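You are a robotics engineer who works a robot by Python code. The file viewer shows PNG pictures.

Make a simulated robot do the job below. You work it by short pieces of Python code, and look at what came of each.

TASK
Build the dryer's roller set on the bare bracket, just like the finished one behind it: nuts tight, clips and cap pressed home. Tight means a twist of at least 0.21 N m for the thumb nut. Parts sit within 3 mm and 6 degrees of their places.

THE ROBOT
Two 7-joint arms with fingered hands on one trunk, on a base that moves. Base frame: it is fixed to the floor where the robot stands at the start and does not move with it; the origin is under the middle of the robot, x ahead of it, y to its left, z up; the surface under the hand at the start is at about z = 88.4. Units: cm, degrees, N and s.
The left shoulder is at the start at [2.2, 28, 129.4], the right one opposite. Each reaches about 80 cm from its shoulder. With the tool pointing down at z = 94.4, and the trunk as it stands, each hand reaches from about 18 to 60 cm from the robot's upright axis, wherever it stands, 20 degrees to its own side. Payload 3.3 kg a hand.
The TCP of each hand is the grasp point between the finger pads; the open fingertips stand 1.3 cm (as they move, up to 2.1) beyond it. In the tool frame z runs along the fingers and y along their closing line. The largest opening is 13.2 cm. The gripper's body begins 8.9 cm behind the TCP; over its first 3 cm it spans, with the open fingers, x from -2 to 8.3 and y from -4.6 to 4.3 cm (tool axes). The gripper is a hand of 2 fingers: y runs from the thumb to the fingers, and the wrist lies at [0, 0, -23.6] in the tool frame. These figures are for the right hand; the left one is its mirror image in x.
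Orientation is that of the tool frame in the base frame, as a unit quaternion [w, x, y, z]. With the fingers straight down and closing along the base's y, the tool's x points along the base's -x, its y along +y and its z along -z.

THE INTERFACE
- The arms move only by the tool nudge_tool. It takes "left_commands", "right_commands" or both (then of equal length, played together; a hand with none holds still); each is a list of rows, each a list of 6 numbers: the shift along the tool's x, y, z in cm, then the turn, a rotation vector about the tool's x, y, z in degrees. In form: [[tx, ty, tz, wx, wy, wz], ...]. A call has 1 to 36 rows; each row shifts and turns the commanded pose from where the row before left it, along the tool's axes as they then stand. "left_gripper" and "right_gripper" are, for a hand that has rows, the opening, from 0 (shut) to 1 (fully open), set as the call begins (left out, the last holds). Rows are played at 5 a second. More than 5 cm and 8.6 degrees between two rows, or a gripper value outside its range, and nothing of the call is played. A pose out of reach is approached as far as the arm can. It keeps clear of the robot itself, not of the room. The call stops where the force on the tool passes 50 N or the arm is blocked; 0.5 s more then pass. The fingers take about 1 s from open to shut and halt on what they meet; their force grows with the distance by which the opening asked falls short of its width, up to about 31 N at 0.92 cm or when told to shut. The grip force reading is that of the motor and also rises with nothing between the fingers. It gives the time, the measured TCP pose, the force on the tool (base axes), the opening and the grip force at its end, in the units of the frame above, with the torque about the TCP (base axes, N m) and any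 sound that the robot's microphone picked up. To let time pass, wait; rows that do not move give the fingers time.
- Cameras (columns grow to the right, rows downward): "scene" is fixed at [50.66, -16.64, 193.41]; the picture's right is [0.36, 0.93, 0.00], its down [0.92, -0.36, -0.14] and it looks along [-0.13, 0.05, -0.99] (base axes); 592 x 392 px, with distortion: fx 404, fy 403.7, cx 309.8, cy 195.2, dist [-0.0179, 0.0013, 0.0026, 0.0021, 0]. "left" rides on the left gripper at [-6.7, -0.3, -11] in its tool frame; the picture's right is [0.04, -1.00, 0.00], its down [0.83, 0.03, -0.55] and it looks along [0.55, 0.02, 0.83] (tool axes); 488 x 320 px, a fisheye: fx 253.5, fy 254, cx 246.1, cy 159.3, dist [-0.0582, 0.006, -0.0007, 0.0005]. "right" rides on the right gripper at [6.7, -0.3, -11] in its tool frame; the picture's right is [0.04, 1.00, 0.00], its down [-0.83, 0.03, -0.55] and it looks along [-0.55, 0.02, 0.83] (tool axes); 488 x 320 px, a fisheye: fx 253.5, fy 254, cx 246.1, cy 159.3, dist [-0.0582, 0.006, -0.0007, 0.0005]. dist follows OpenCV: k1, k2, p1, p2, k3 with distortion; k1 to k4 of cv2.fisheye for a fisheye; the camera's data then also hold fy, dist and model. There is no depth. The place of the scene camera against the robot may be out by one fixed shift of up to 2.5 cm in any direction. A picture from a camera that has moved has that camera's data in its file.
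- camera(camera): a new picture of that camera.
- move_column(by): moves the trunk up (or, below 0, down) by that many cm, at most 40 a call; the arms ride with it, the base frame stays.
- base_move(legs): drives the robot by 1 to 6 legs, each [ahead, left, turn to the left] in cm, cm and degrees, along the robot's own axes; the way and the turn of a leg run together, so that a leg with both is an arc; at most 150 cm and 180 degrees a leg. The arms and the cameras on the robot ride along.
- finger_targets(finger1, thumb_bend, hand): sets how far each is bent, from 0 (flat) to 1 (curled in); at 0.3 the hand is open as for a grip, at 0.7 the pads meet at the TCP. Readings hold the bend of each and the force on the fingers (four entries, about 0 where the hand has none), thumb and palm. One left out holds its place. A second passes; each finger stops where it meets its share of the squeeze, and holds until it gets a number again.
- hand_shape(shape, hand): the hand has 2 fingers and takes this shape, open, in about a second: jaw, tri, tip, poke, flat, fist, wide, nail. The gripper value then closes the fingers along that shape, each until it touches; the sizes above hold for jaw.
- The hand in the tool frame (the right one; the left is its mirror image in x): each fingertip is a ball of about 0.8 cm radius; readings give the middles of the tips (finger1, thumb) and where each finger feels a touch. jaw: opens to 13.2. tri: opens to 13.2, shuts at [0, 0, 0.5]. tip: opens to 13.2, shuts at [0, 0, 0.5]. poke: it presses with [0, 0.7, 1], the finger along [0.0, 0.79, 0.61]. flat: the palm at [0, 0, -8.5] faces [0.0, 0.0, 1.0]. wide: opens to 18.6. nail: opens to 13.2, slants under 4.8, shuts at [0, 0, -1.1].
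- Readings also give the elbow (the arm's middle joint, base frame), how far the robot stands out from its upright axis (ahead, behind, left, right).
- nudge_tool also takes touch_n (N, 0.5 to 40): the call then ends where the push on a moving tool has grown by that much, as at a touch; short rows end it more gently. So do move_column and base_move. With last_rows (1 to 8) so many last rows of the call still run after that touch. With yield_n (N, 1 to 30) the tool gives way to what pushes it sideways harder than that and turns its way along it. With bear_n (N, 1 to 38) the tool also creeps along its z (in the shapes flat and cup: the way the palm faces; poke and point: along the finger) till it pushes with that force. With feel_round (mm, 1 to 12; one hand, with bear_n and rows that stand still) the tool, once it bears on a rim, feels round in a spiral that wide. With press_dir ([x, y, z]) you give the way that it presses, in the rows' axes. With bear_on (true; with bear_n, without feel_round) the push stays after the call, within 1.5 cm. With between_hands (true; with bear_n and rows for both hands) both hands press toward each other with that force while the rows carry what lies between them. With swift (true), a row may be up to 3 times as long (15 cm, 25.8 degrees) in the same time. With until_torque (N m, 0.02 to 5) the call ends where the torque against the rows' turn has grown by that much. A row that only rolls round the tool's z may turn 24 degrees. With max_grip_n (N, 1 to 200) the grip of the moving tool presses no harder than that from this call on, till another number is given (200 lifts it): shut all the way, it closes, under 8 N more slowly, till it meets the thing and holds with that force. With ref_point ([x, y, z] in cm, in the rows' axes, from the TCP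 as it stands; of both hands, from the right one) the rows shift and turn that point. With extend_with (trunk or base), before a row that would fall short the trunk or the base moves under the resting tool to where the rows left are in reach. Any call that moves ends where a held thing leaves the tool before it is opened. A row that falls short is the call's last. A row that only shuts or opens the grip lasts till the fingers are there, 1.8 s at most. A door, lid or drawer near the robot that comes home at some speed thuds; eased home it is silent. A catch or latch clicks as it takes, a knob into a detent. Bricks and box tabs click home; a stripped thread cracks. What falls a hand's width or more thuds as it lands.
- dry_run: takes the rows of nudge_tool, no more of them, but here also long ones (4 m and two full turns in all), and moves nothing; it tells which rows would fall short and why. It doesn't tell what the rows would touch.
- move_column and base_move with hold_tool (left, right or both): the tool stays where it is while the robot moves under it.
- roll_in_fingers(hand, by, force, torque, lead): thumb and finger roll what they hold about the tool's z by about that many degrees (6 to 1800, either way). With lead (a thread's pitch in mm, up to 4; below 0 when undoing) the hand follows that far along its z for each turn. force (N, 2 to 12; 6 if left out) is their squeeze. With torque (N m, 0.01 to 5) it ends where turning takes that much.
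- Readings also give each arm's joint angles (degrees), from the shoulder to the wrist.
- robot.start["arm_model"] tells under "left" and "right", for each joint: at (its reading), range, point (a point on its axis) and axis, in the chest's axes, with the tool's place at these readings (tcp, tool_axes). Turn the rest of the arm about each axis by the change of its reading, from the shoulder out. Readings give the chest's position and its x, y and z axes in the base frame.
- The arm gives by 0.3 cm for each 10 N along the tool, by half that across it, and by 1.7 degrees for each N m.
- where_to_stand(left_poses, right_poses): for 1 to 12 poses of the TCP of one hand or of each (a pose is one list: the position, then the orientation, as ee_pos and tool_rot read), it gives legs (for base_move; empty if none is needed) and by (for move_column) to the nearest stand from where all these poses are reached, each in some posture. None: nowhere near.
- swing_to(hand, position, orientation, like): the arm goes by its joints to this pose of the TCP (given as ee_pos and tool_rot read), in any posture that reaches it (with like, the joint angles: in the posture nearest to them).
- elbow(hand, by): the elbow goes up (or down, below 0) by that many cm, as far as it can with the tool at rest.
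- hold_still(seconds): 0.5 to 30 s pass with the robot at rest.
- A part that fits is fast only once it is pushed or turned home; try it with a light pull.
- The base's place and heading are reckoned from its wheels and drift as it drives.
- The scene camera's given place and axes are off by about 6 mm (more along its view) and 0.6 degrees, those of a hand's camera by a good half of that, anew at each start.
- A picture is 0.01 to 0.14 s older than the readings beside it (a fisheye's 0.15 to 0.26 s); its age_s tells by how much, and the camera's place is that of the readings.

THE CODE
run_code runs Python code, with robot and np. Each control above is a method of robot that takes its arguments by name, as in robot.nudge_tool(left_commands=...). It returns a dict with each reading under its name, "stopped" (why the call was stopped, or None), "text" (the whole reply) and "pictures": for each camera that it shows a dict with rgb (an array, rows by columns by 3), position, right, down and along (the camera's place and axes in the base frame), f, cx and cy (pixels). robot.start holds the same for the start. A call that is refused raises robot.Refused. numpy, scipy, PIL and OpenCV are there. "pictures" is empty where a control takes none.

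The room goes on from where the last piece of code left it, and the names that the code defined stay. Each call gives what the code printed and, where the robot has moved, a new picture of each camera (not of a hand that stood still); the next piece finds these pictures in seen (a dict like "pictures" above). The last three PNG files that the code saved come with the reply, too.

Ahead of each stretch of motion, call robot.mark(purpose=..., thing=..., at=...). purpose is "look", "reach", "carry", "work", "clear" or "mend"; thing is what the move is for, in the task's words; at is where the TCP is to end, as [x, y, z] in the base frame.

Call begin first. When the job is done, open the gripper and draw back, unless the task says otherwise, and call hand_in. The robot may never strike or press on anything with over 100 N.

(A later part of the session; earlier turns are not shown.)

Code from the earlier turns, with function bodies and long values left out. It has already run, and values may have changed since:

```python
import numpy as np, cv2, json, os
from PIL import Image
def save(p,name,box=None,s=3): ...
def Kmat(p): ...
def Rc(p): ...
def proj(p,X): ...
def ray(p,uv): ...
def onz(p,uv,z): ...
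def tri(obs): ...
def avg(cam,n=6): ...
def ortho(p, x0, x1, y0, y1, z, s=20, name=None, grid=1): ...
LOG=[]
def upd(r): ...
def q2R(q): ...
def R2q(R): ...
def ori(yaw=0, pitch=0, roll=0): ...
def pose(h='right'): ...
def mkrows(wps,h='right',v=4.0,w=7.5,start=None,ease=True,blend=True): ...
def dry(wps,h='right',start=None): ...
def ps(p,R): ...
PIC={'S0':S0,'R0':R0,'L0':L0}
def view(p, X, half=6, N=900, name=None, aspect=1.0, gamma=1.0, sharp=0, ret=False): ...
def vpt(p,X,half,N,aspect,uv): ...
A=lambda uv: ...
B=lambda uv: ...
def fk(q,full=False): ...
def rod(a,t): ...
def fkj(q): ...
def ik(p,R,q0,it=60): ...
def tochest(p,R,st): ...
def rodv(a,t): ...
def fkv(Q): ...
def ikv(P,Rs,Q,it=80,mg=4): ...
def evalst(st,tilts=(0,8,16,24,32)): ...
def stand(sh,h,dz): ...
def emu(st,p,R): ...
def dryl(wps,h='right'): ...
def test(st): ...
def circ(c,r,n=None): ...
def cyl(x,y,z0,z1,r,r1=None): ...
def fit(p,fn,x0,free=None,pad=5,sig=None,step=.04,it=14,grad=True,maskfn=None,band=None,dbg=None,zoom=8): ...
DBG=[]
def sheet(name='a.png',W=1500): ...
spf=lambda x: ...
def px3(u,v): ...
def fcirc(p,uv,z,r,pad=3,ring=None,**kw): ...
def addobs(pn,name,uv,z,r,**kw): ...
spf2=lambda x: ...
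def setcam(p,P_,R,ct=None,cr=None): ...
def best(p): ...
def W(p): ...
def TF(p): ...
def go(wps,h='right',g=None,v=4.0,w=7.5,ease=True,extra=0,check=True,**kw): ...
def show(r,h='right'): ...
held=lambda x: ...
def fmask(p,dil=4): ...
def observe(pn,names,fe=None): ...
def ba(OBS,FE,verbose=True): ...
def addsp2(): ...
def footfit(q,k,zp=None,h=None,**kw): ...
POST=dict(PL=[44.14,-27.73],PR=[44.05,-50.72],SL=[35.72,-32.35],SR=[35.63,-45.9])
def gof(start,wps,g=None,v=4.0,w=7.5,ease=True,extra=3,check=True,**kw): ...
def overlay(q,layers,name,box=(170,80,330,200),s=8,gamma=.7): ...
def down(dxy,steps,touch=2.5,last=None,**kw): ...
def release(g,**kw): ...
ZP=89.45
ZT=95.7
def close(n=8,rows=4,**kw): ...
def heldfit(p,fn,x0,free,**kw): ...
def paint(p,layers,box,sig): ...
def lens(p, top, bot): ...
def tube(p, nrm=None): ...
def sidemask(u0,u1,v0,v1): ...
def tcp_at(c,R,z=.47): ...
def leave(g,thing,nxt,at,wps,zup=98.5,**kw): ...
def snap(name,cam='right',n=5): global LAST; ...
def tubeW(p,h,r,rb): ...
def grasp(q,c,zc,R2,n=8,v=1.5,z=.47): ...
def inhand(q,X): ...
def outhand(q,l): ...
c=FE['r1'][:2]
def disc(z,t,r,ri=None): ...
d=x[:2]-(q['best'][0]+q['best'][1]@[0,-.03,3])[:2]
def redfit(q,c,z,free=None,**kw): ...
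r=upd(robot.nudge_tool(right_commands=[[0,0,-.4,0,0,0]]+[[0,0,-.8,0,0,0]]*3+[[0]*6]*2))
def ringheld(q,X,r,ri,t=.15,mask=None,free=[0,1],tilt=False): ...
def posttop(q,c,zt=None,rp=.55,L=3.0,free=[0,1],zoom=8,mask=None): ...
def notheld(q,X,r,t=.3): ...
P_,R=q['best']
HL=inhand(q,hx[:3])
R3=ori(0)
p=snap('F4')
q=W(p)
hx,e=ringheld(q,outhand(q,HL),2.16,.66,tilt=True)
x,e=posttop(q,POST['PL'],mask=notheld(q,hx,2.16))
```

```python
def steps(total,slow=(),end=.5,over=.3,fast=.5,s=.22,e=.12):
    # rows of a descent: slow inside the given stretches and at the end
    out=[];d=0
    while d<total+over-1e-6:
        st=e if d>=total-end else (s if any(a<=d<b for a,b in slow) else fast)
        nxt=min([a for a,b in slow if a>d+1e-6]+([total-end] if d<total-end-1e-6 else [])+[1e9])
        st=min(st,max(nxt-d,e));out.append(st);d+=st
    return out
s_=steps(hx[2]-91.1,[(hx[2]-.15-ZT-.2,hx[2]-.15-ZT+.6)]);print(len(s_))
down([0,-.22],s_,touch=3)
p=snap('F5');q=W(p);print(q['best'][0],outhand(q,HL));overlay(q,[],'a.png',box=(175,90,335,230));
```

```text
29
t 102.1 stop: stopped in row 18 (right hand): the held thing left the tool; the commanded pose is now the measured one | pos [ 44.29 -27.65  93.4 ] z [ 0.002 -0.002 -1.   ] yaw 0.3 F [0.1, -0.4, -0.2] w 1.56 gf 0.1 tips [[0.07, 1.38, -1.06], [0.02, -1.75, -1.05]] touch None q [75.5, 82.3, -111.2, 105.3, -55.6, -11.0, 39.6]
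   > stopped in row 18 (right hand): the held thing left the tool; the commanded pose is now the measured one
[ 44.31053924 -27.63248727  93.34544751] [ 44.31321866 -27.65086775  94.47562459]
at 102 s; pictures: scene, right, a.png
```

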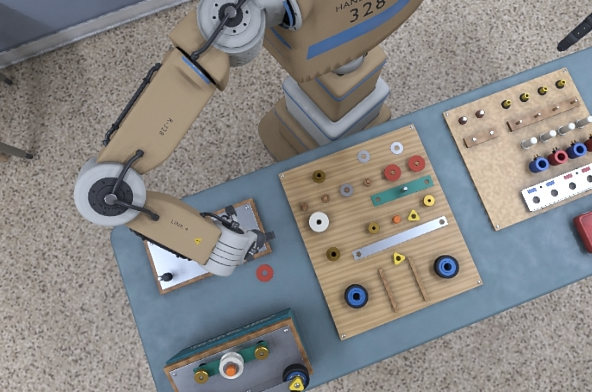

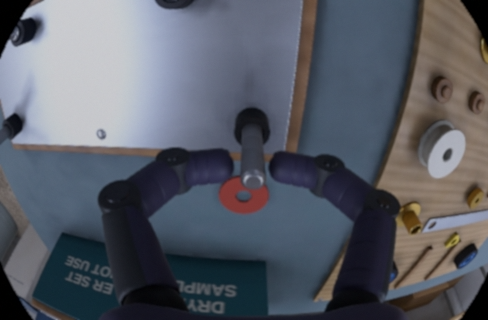

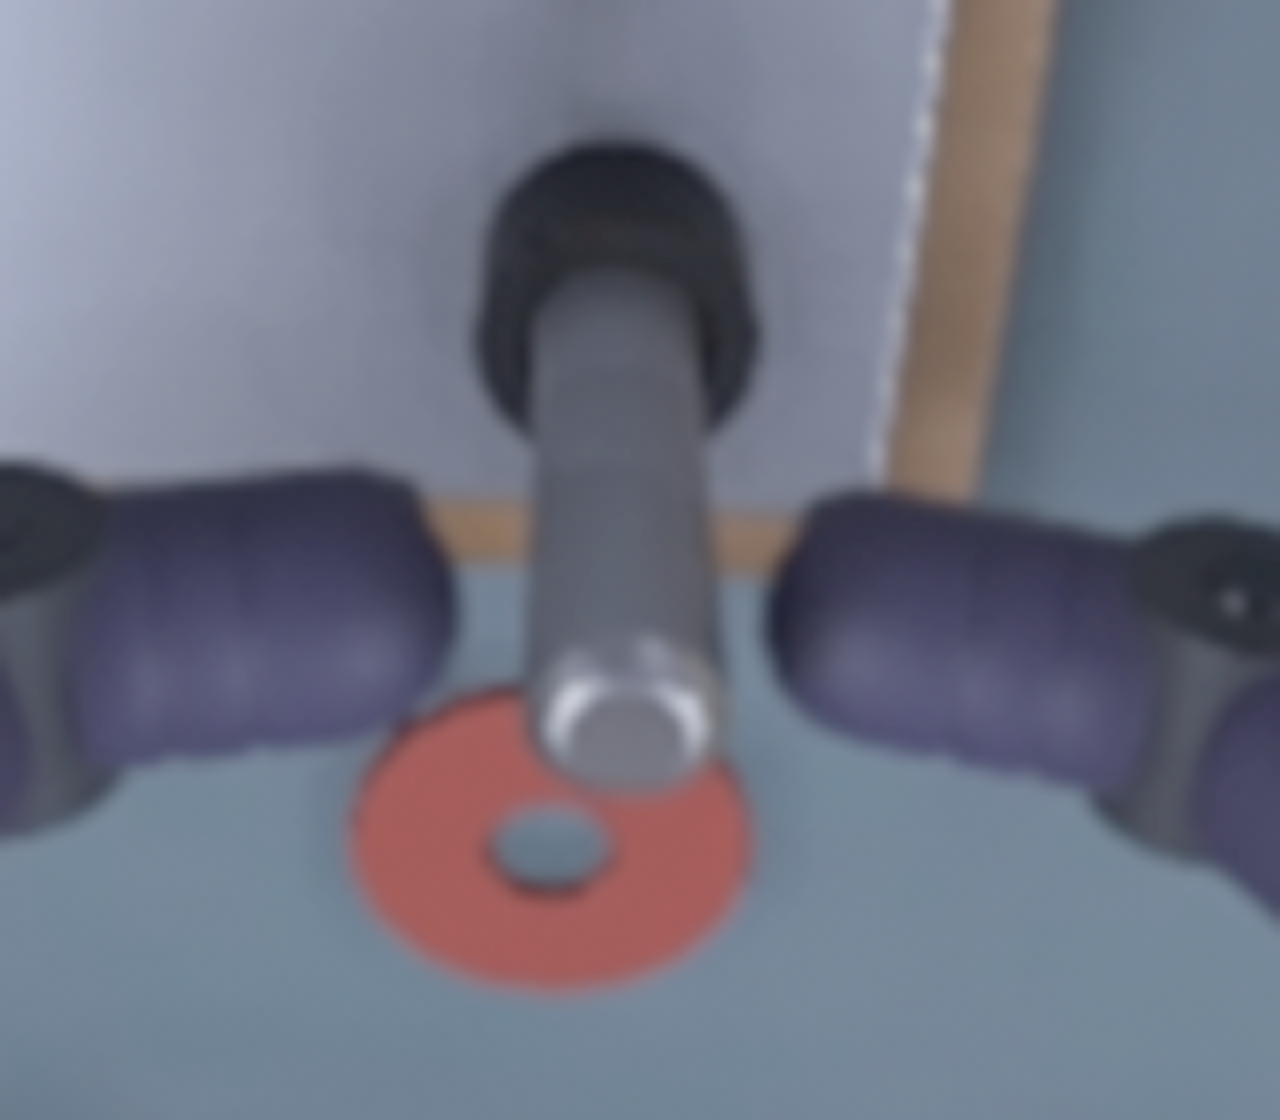

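```python
print(LOG[-1]['text'])
p=snap('F5',n=10);q=W(p)
x,e=posttop(q,POST['PL'],L=4,free=[0,1,3],zoom=8);print('top',x,e,inhand(q,x[:3]))
x2,e=posttop(q,POST['PL'],L=4,free=[0,1,2,3],zoom=8);print('top free z',x2,e,inhand(q,x2[:3]))
sp=lambda v:[cyl(v[0],v[1],ZP,ZP+1.5,1.04),cyl(v[2],v[3],ZP+1.5,ZT,v[4])]
x3,e=fit(q,sp,[*x[:2],*x[:2],.55],pad=3,maskfn=lambda p:np.mgrid[:320,:488][0]<148);print('spacer,post',x3,e,inhand(q,[x3[2],x3[3],ZT]))
xr,e=fit(q,lambda v:[circ((v[0],v[1],88.55),v[2]),circ((v[0],v[1],88.55),.66)],[*onz(q,(244,195),88.55)[0][:2],2.16],pad=3,maskfn=lambda p:np.mgrid[:320,:488][0]>190);print('washer',xr,e)
sheet('a.png')
print(np.round(np.cumsum(s_),2))
```

```text
time: 102.1
left_ee_pos: [33.18, 41.56, 133.18]
left_tool_rot: [-0.001, -0.172, 0.985, 0.001]
left_force: [-0.1, 0.9, -0.3]
left_wrist_torque: [-0.02, 0.01, -0.01]
left_width: 13.18
left_grasp_force: 0.0
left_shape: jaw
left_bend: [0.3, 0.3]
left_finger forces: [0.0, 0.0, 0.0, 0.1, 0.1, 0.0]
left_fingertips: [[0.0, 7.38, 0.55], [-0.06, -7.44, 0.46]]
left_joint angles: [143.3, 15.2, -114.6, 90.6, -84.0, 50.5, -113.5]
left_elbow: [13.06, 49.98, 160.55]
right_ee_pos: [44.29, -27.65, 93.4]
right_tool_rot: [0.001, -0.003, 1.0, -0.001]
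right_force: [0.1, -0.4, -0.2]
right_wrist_torque: [0.0, 0.0, 0.02]
right_width: 1.56
right_grasp_force: 0.1
right_shape: nail
right_bend: [0.72, 0.55]
right_finger forces: [0.0, 0.1, 0.0, 0.0, 0.1, 0.0]
right_fingertips: [[0.07, 1.38, -1.06], [0.02, -1.75, -1.05]]
right_joint angles: [75.5, 82.3, -111.2, 105.3, -55.6, -11.0, 39.6]
right_elbow: [31.79, -38.63, 135.66]
right joints allow a turn about the tool's z of: [130.0, -210.0]
trunk travel left (down, up): [-66.4, 9.7]
robot x, y, heading: [5.22, 11.81, 19.8]
stands out: [45.7, 28.7, 39.7, 62.9]
chest position: [5.53, 11.75, 138.22]
chest axes: [[0.9408, 0.339, -0.0041], [-0.339, 0.9408, 0.0017], [0.0044, -0.0002, 1.0]]
stopped in row 18 (right hand): the held thing left the tool; the commanded pose is now the measured one
top [ 44.394 -27.692  95.7     0.559] 26.5 [-0.07951045 -0.09027295 -2.35952439]
top free z [ 44.471 -27.685  95.605   0.564] 26.5 [-0.15650335 -0.08359882 -2.26449519]
spacer,post [ 44.267 -27.66   44.343 -27.672   0.597] 8.7 [-0.02864313 -0.06993797 -2.35959064]
washer [ 51.63  -27.883   2.113] 9.4
[ 0.5   1.    1.5   2.    2.5   3.    3.5   4.    4.5   5.    5.12  5.34
  5.56  5.78  6.    6.5   7.    7.5   8.    8.5   9.    9.48  9.6   9.72
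  9.84  9.96 10.08 10.2  10.32]
at 102 s; pictures: a.png
```

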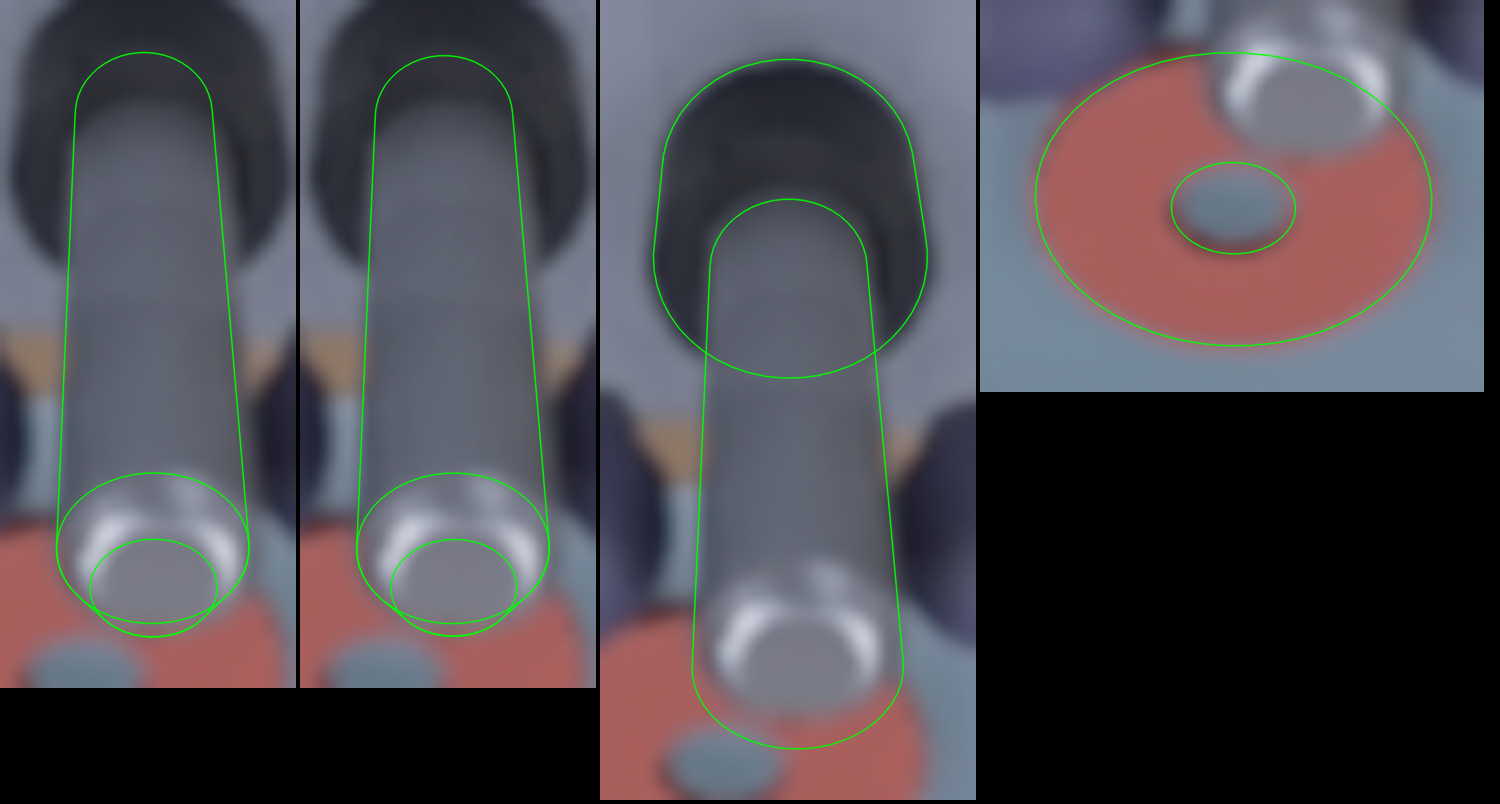

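```python
ZTAB=88.3
c=onz(q,proj(q,[xr[0],xr[1],88.55])[0],ZTAB+.15)[0][:2];print(c)
robot.mark(purpose='mend',thing='red washer',at=[float(c[0]),float(c[1]),88.0])
P_,R=q['best'];R2=ori(8)
gof((P_,R),[(P_+[3,0,0],R),([c[0]-.5,c[1],92.5],R2),([c[0],c[1],90.5],R2)],g=4.8/13.2,v=2)
p=snap('G1');q=W(p)
x,e=redfit(q,c,ZTAB+.15);print(x,e,q['best'][0]);sheet('a.png')
```

```text
[ 51.72105015 -27.88067586]
t 104.3 stop: None | pos [ 51.64 -28.13  90.5 ] z [-0.002  0.002 -1.   ] yaw 8.1 F [-0.28, -0.06, -0.48] w 4.85 gf 0.1 tips [[-0.01, 3.25, -1.1], [0.03, -3.22, -1.05]] touch None q [72.5, 68.9, -110.4, 80.9, -52.5, -0.7, 24.5]
[ 51.796 -28.051   2.114] 7.6 [ 51.69137256 -28.08162824  90.46648973]
at 104 s; pictures: scene, right, a.png
```

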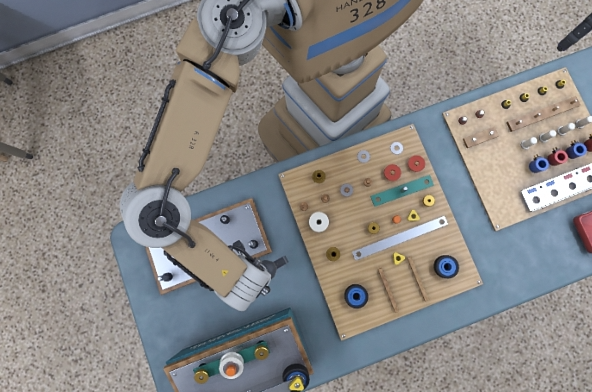

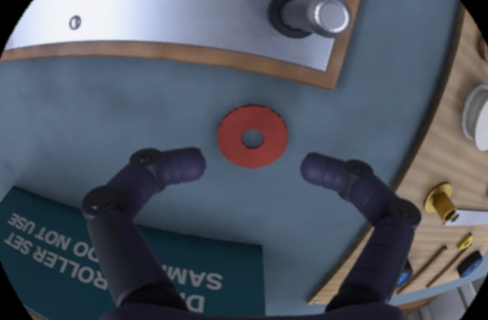

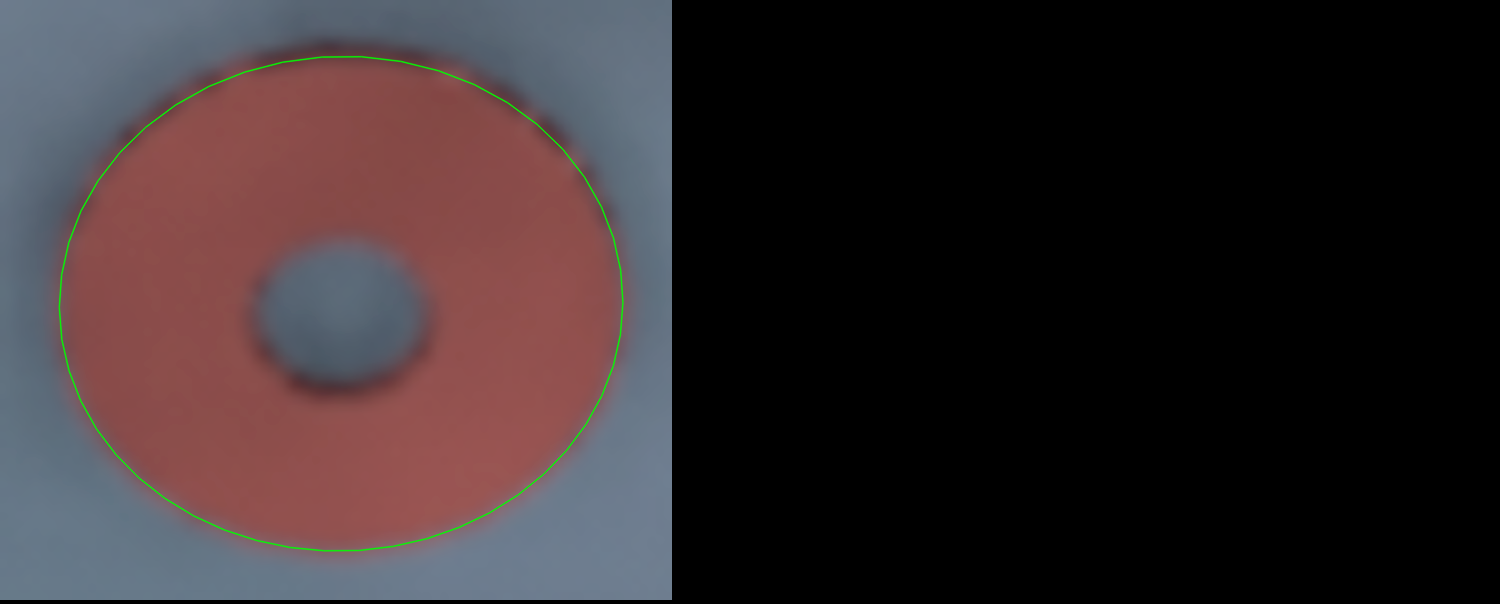

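```python
x,e=redfit(q,x[:2],88.22);print(x,e);DBG.clear()
d=x[:2]-outhand(q,[0,0,2.3])[:2];print(d)
down(d,[.5]*3+[.3,.25,.2]+[.12]*9,touch=2.5)
p=snap('G2');q=W(p);zt=q['best'][0][2]+.27;print(q['best'][0],'table',zt)
x,e=redfit(q,x[:2],zt+.15);print(x,e,inhand(q,[x[0],x[1],zt+.15]));DBG.clear();save(p,'a.png',(110,50,400,240),5)
```

```text
[ 51.917 -28.026   2.153] 7.8
[0.23178695 0.0498776 ]
t 107.3 stop: stopped in row 12 (right hand): the force on the tool changed by as much as was asked; the commanded pose now lies on the row's line, as far along as the tool got | pos [ 51.91 -27.9   87.74] z [-0.002  0.002 -1.   ] yaw 8.1 F [0.1, -0.3, -0.4] w 4.85 gf 0.1 tips [[-0.01, 3.25, -1.1], [0.03, -3.29, -1.06]] touch None q [68.0, 65.3, -110.7, 75.4, -48.1, 0.7, 23.8]
   > stopped in row 12 (right hand): the force on the tool changed by as much as was asked; the commanded pose now lies on the row's line, as far along as the tool got
[ 51.89512307 -27.89375611  87.73409499] table 88.00409498711112
[ 51.896 -27.939   2.145] 6.6 [ 0.00623797 -0.04370883 -0.42011713]
at 107 s; pictures: scene, right, a.png
```

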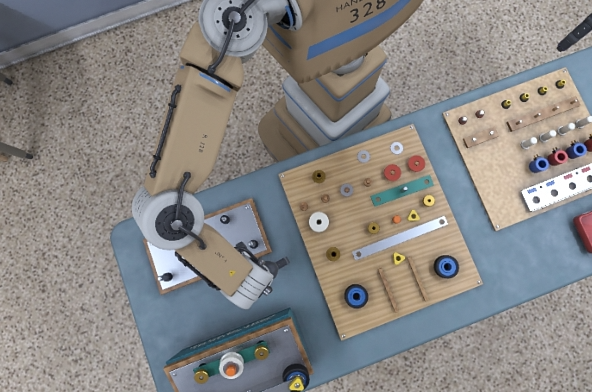

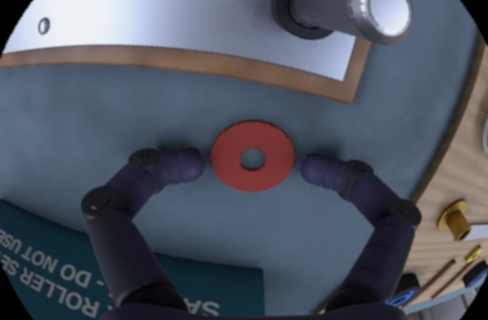

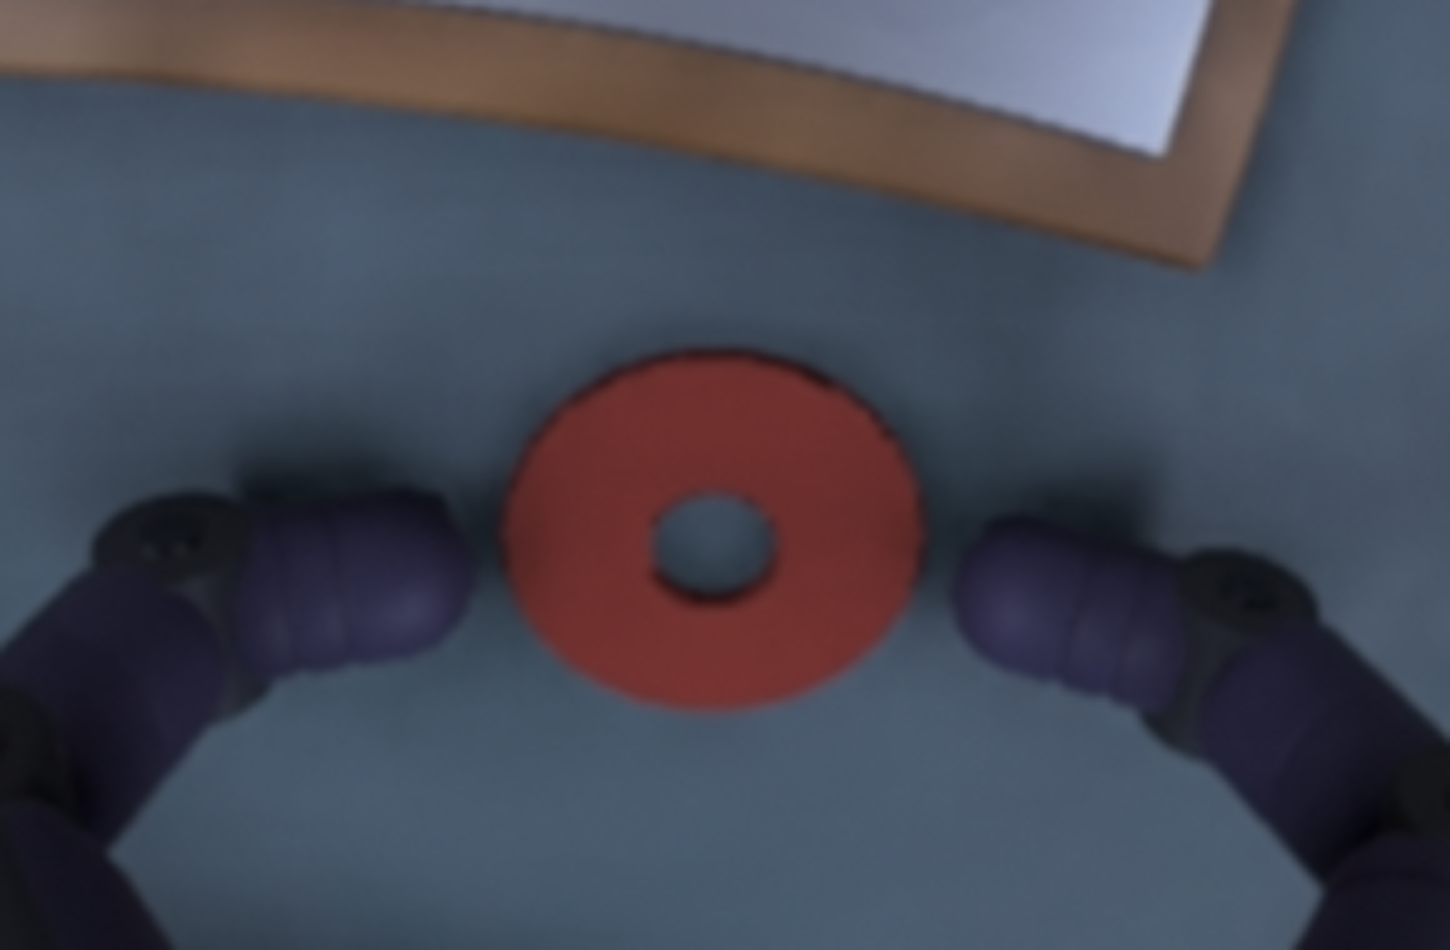

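```python
def nailpick(n=5,pre=2):
    if pre: r=upd(robot.nudge_tool(right_commands=[[0]*6]*pre,bear_n=3));show(r)
    r=upd(robot.nudge_tool(right_commands=[[0]*6]*2,right_gripper=0,max_grip_n=n,bear_n=3));show(r);return r
def lift(n=3,extra=2):
    r=upd(robot.nudge_tool(right_commands=[[0,0,-.8,0,0,0]]*n+[[0]*6]*extra));show(r);return r
nailpick()
p=snap('G3');a=overlay(W(p),[],None,box=(165,105,345,215),s=7)
lift()
p=snap('G4');q=W(p);b=overlay(q,[],None,box=(165,105,345,215),s=7);Image.fromarray(np.vstack([a,b])).save('a.png')
```

```text
t 107.9 stop: None | pos [ 51.94 -27.88  87.69] z [-0.     0.004 -1.   ] yaw 8.1 F [-0.09, -0.53, 1.45] w 4.85 gf 0.0 tips [[-0.01, 3.25, -1.1], [0.01, -3.27, -1.25]] touch [[-0.05, 2.78, -0.24], [-0.03, -2.89, -0.25]] q [67.9, 65.1, -110.7, 75.1, -47.9, 0.8, 23.7]
t 108.8 stop: None | pos [ 51.91 -27.86  87.76] z [-0.     0.004 -1.   ] yaw 8.1 F [0.1, -0.33, 3.74] w 3.7 gf 5.0 tips [[-0.03, 2.67, -1.06], [0.03, -2.61, -1.08]] touch [[-0.02, 2.14, -0.5], [0.0, -2.07, -0.47]] q [68.0, 65.2, -110.7, 75.3, -48.1, 0.7, 23.8]
t 110.3 stop: None | pos [ 51.94 -27.87  89.89] z [-0.002  0.002 -1.   ] yaw 8.1 F [-0.24, 0.1, -0.01] w 3.55 gf 5.0 tips [[-0.04, 2.53, -1.16], [0.03, -2.72, -1.2]] touch [[-0.19, 2.11, -0.4], [0.22, -2.11, -0.42]] q [71.2, 68.0, -109.5, 79.4, -52.2, -0.5, 24.1]
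at 110 s; pictures: scene, right, a.png
```

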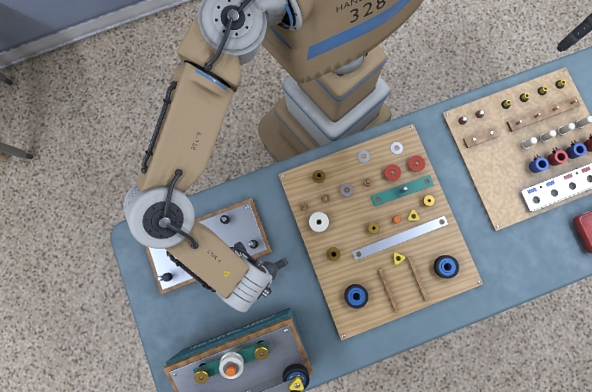

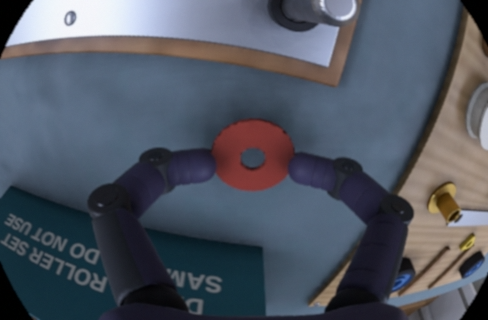

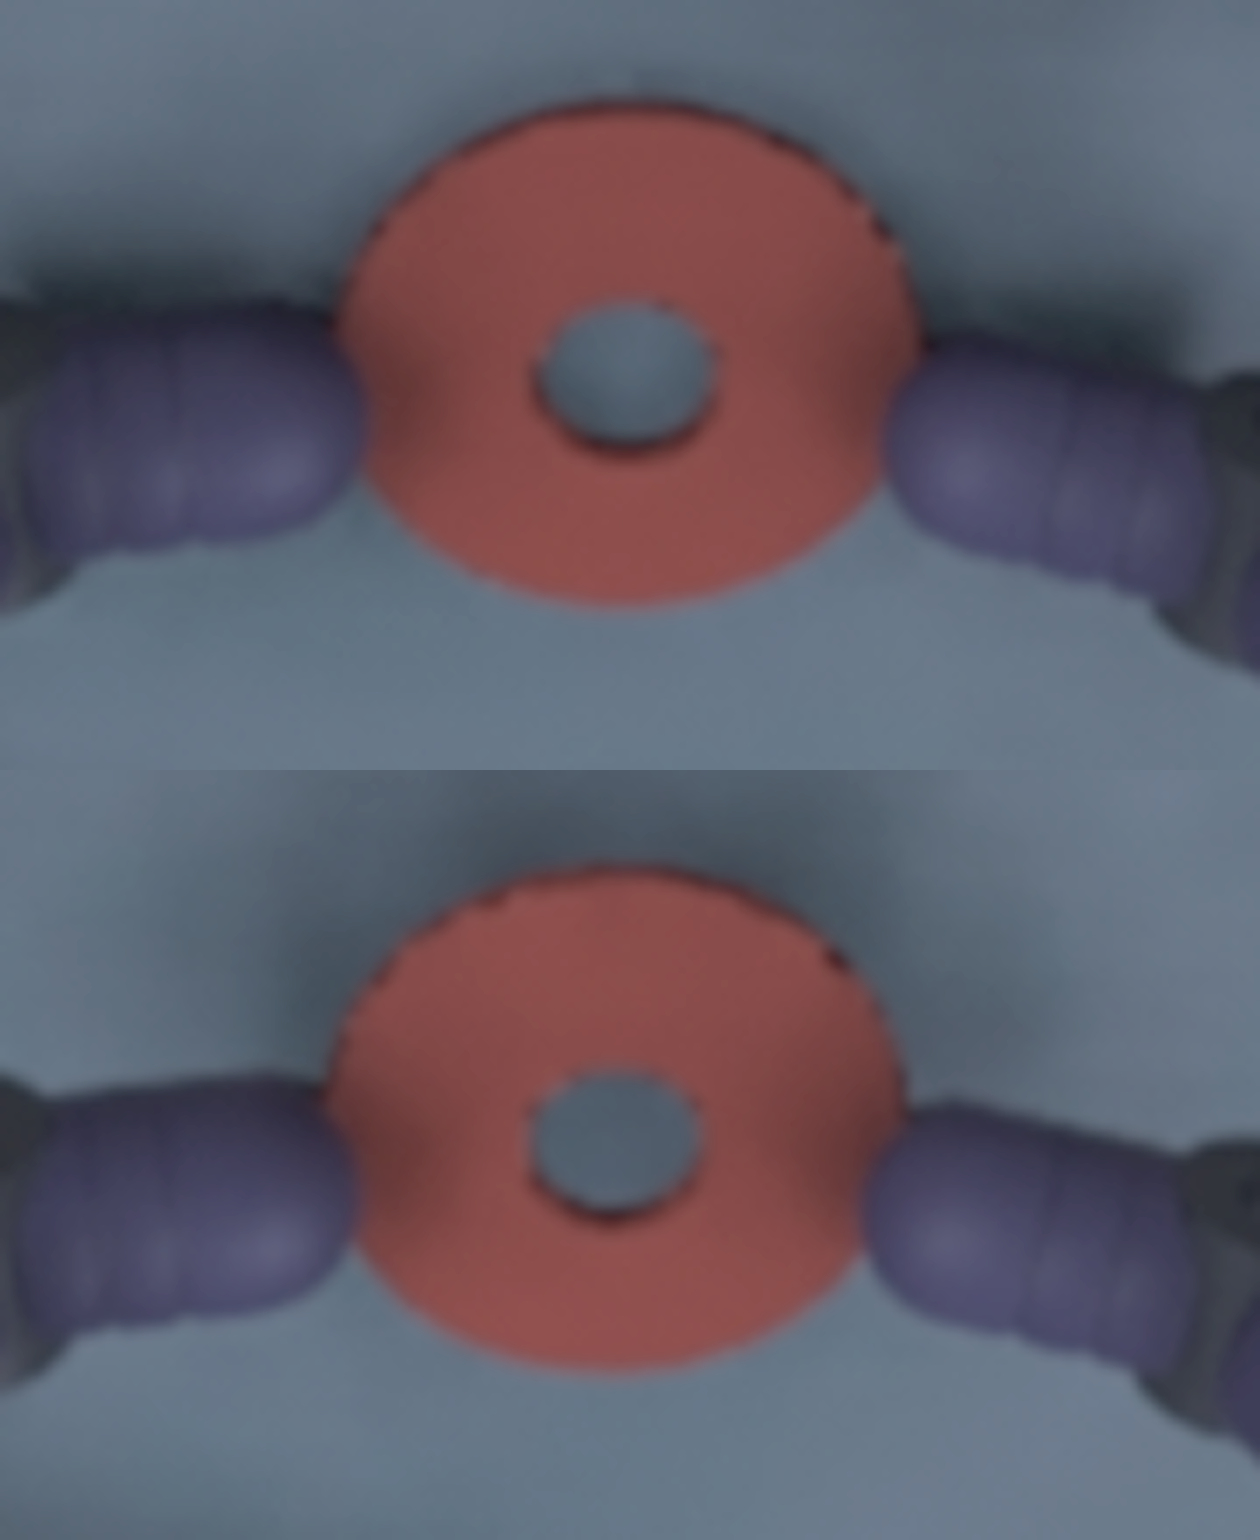

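```python
P_,R=q['best'];hx,e=ringheld(q,outhand(q,[0,-.1,-.45]),2.16,.66,tilt=True);print(hx,e);HL=inhand(q,hx[:3]);print(HL)
hx2,e=ringheld(q,hx[:3],2.16,.66,free=[0,1,2]);print('free z',inhand(q,hx2[:3]),e)
robot.mark(purpose='carry',thing='red washer',at=[44.3,-27.7,90.7])
gof((P_,R),[(P_+[-1,0,5.5],R),(np.r_[POST['PL'],97.4]+[2.6,0,0]-R@HL,R)],v=2.5)
p=snap('G5');q=W(p);hx,e=ringheld(q,outhand(q,HL),2.16,.66,tilt=True);print('part',hx,e,outhand(q,HL))
x,e=posttop(q,POST['PL'],mask=notheld(q,hx,2.16),free=[0,1,3]);print('top',x,e,'d',x[:2]-hx[:2])
obs=[]
for n,uv in(('G1',(331,17)),('G2',(391,11)),('G4',(340,7))):
    qq=W(PIC[n]);X=onz(qq,uv,95.7)[0];xx,e=posttop(qq,X[:2],free=[0,1,3],L=2.2,zoom=3);print(n,xx,e);obs.append((qq,proj(qq,xx[:3])[0]))
for n in('F4','F5','G5','B4','C4'):
    qq=W(PIC[n])
    if n in('F4','F5','G5'): xx,e=posttop(qq,POST['PL'],free=[0,1,3],zoom=3,mask=notheld(qq,outhand(qq,[0,0,-1.13] if n=='F4' else HL),2.16) if n!='F5' else None);obs.append((qq,proj(qq,xx[:3])[0]))
print(tri(obs));sheet('a.png')
```

```text
[ 5.1914e+01 -2.7940e+01  9.0349e+01  7.0000e-03  1.3000e-02] 11.0
[ 0.10379227 -0.03292283 -0.45010078]
free z [ 0.069768   -0.03587775 -0.39415779] 10.6
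t 112.0 stop: None | pos [ 46.82 -27.71  97.03] z [-0.     0.004 -1.   ] yaw 8.1 F [-0.32, 0.0, -0.02] w 3.55 gf 5.1 tips [[-0.04, 2.53, -1.16], [0.03, -2.72, -1.2]] touch [[-0.24, 2.14, -0.43], [0.24, -2.08, -0.4]] q [79.2, 82.8, -104.4, 104.0, -65.6, -7.3, 31.5]
part [ 4.6661e+01 -2.7742e+01  9.7466e+01  4.0000e-03  1.4000e-02] 10.9 [ 46.67010849 -27.74072517  97.46643285]
top [ 44.339 -27.671  95.7     0.695] 31.0 d [-2.322  0.071]
G1 [ 44.236 -27.706  95.7     0.557] 39.1
G2 [ 44.181 -27.669  95.7     0.527] 29.4
G4 [ 44.229 -27.644  95.7     0.541] 38.8
(array([ 44.24382237, -27.69604577,  95.82493862]), [array([2. , 0.7]), array([2.1, 3.7]), array([-0.3, -0.2]), array([-1.2,  0.5]), array([ 0.2, -0.9]), array([ 0. , -0.8])])
at 112 s; pictures: scene, right, a.png
```

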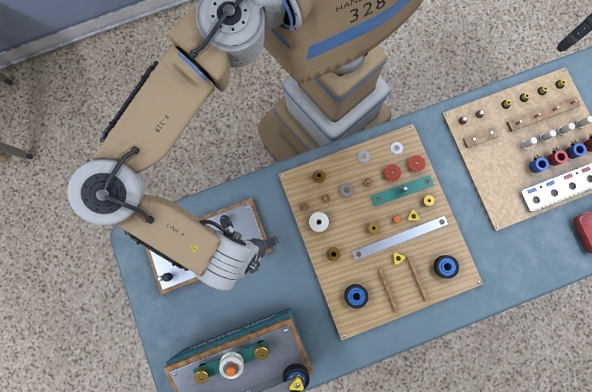

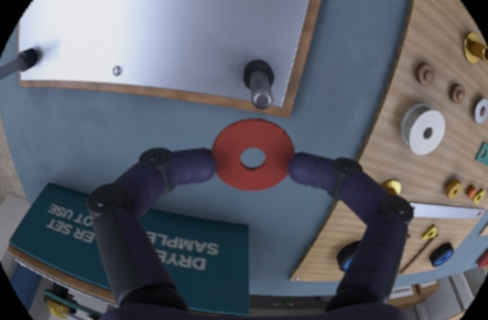

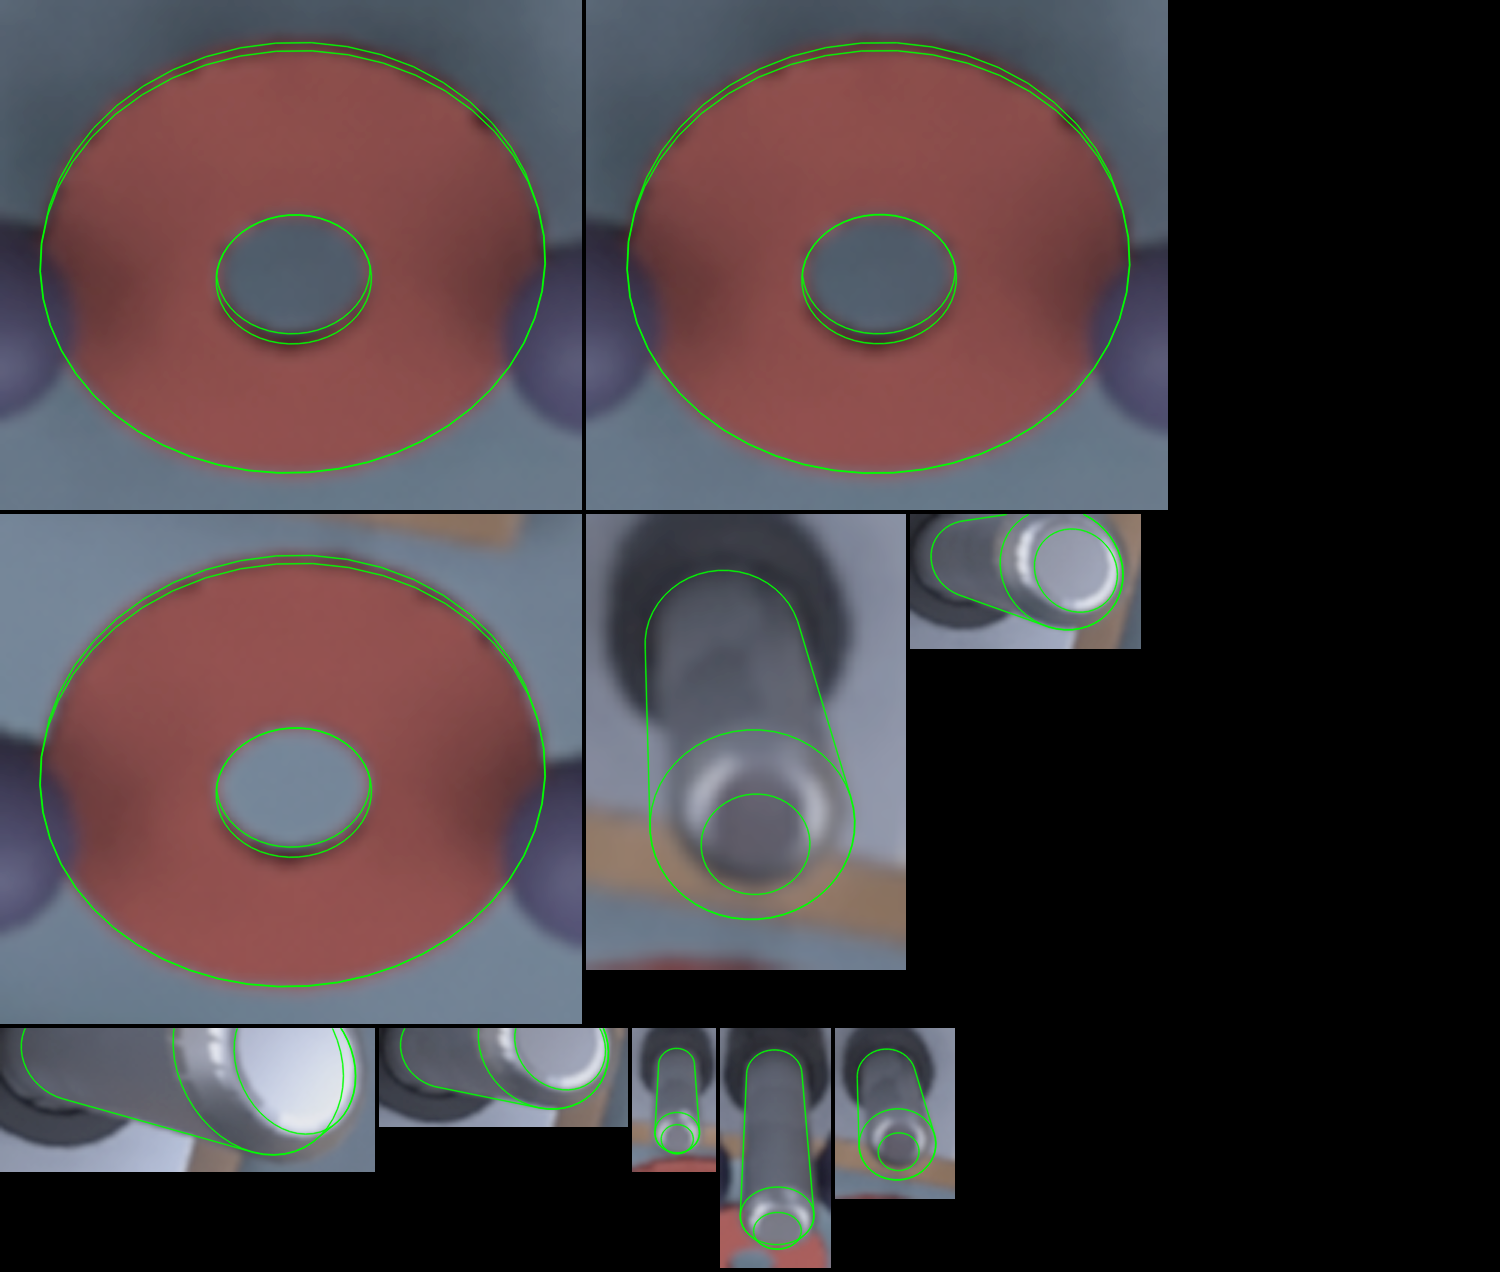

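```python
ZT=95.82;POST['PL']=[44.25,-27.69]
x,e=posttop(q,POST['PL'],mask=notheld(q,hx,2.16),rp=.57);print(x,e);DBG.clear()
P_,R=q['best'];gof((P_,R),[(P_+np.r_[(x[:2]+POST['PL'])/2-hx[:2],-.4],R),(P_+np.r_[(x[:2]+POST['PL'])/2-hx[:2],96.35-hx[2]],R)],v=1.2,extra=3)
p=snap('G6');q=W(p);hx,e=ringheld(q,outhand(q,HL),2.16,.66,tilt=True);print('part',hx,e,outhand(q,HL));DBG.clear()
def stackfit(q,c,vmax,zb=None,r=1.04,h=1.5):
    zb=ZP if zb is None else zb
    return fit(q,lambda v:[cyl(v[0],v[1],zb,zb+h,r),cyl(v[2],v[3],zb+h,ZT,.57)],[*c,*c],pad=3,maskfn=vmax)
x3,e=stackfit(q,POST['PL'],lambda p:notheld(q,hx,2.2));print(x3,e);DBG.clear()
overlay(q,[circ((*hx[:2],ZT),.36),circ((*hx[:2],ZT-.3),.57),cyl(*hx[:2],ZP+1.5,ZT-3,.57),cyl(*hx[:2],ZP,ZP+1.5,1.04)],'a.png',box=(200,85,310,195),s=11);
```

```text
[ 44.241 -27.692  95.82    0.57 ] 28.0
t 113.5 stop: None | pos [ 44.37 -27.65  95.88] z [-0.002  0.002 -1.   ] yaw 8.1 F [0.18, 0.25, 0.2] w 3.55 gf 4.8 tips [[-0.04, 2.53, -1.16], [0.03, -2.72, -1.2]] touch [[-0.25, 2.14, -0.35], [0.13, -2.14, -0.4]] q [76.4, 85.0, -105.6, 108.4, -62.3, -10.0, 32.8]
part [ 4.4299e+01 -2.7691e+01  9.6388e+01  1.3000e-02  1.6000e-02] 17.1 [ 44.30700312 -27.68831865  96.38792654]
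[ 44.172 -27.697  44.268 -27.678] 6.9
at 114 s; pictures: scene, right, a.png
```

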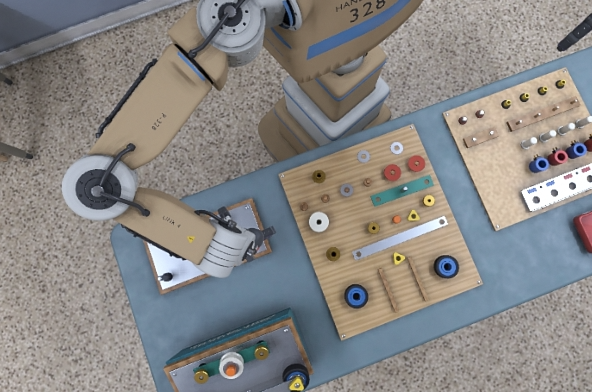

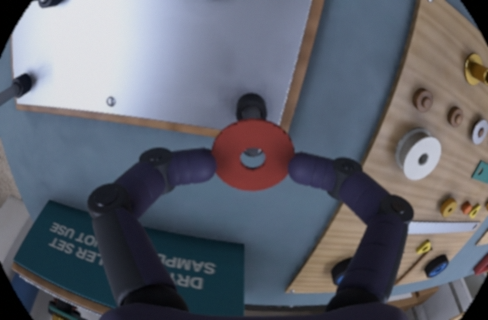

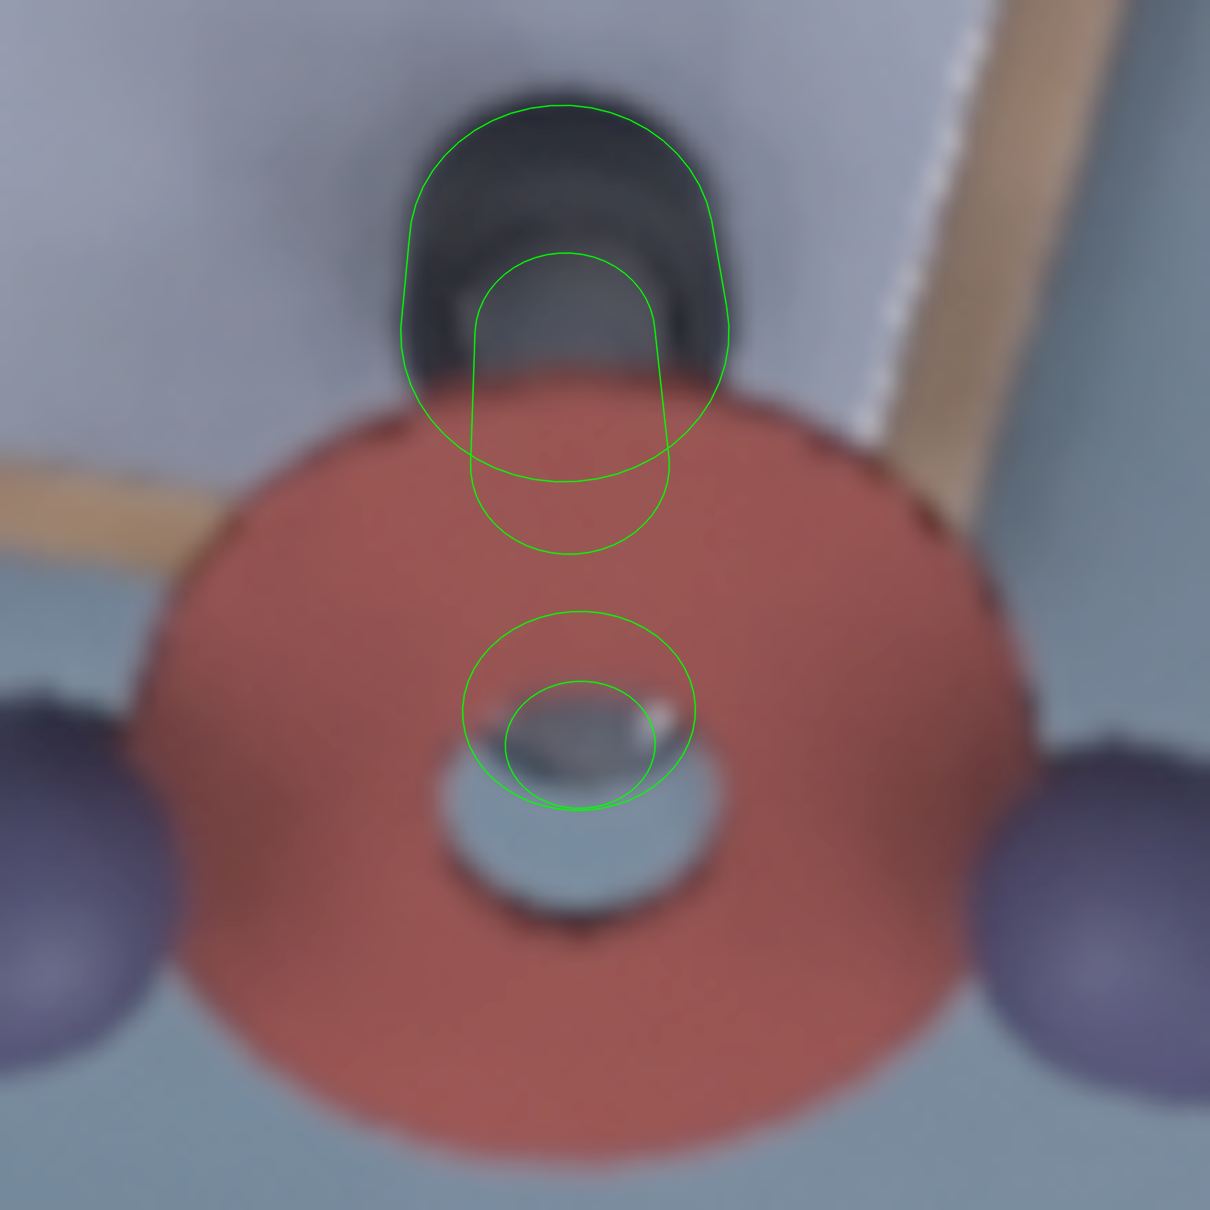

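```python
down([-.08,.0],[.05,.1,.12,.12,.12,.12,.12,.12,.15,.2,.25],touch=2)
p=snap('G7');q=W(p);hx,e=ringheld(q,outhand(q,HL),2.16,.66,tilt=True);print('part',hx,e,outhand(q,HL));DBG.clear()
overlay(q,[circ((*hx[:2],ZT),.36),circ((*hx[:2],ZT-.3),.57),cyl(*hx[:2],ZP,ZP+1.5,1.04)],'a.png',box=(200,85,310,195),s=11);
```

```text
t 115.6 stop: stopped in row 8 (right hand): the force on the tool changed by as much as was asked; the commanded pose now lies on the row's line, as far along as the tool got | pos [ 44.4  -27.76  95.36] z [-0.002  0.002 -1.   ] yaw 8.1 F [0.7, 0.6, -0.2] w 3.53 gf 5.0 tips [[-0.04, 2.53, -1.16], [0.03, -2.61, -1.11]] touch [[-0.01, 2.03, -0.37], [-0.03, -2.15, -0.49]] q [75.5, 84.7, -106.0, 107.9, -61.0, -10.3, 32.4]
   > stopped in row 8 (right hand): the force on the tool changed by as much as was asked; the commanded pose now lies on the row's line, as far along as the tool got
part [ 4.4271e+01 -2.7788e+01  9.5836e+01  1.6200e-01  3.3000e-02] 19.8 [ 44.31021657 -27.78354433  95.83555196]
at 116 s; pictures: scene, right, a.png
```

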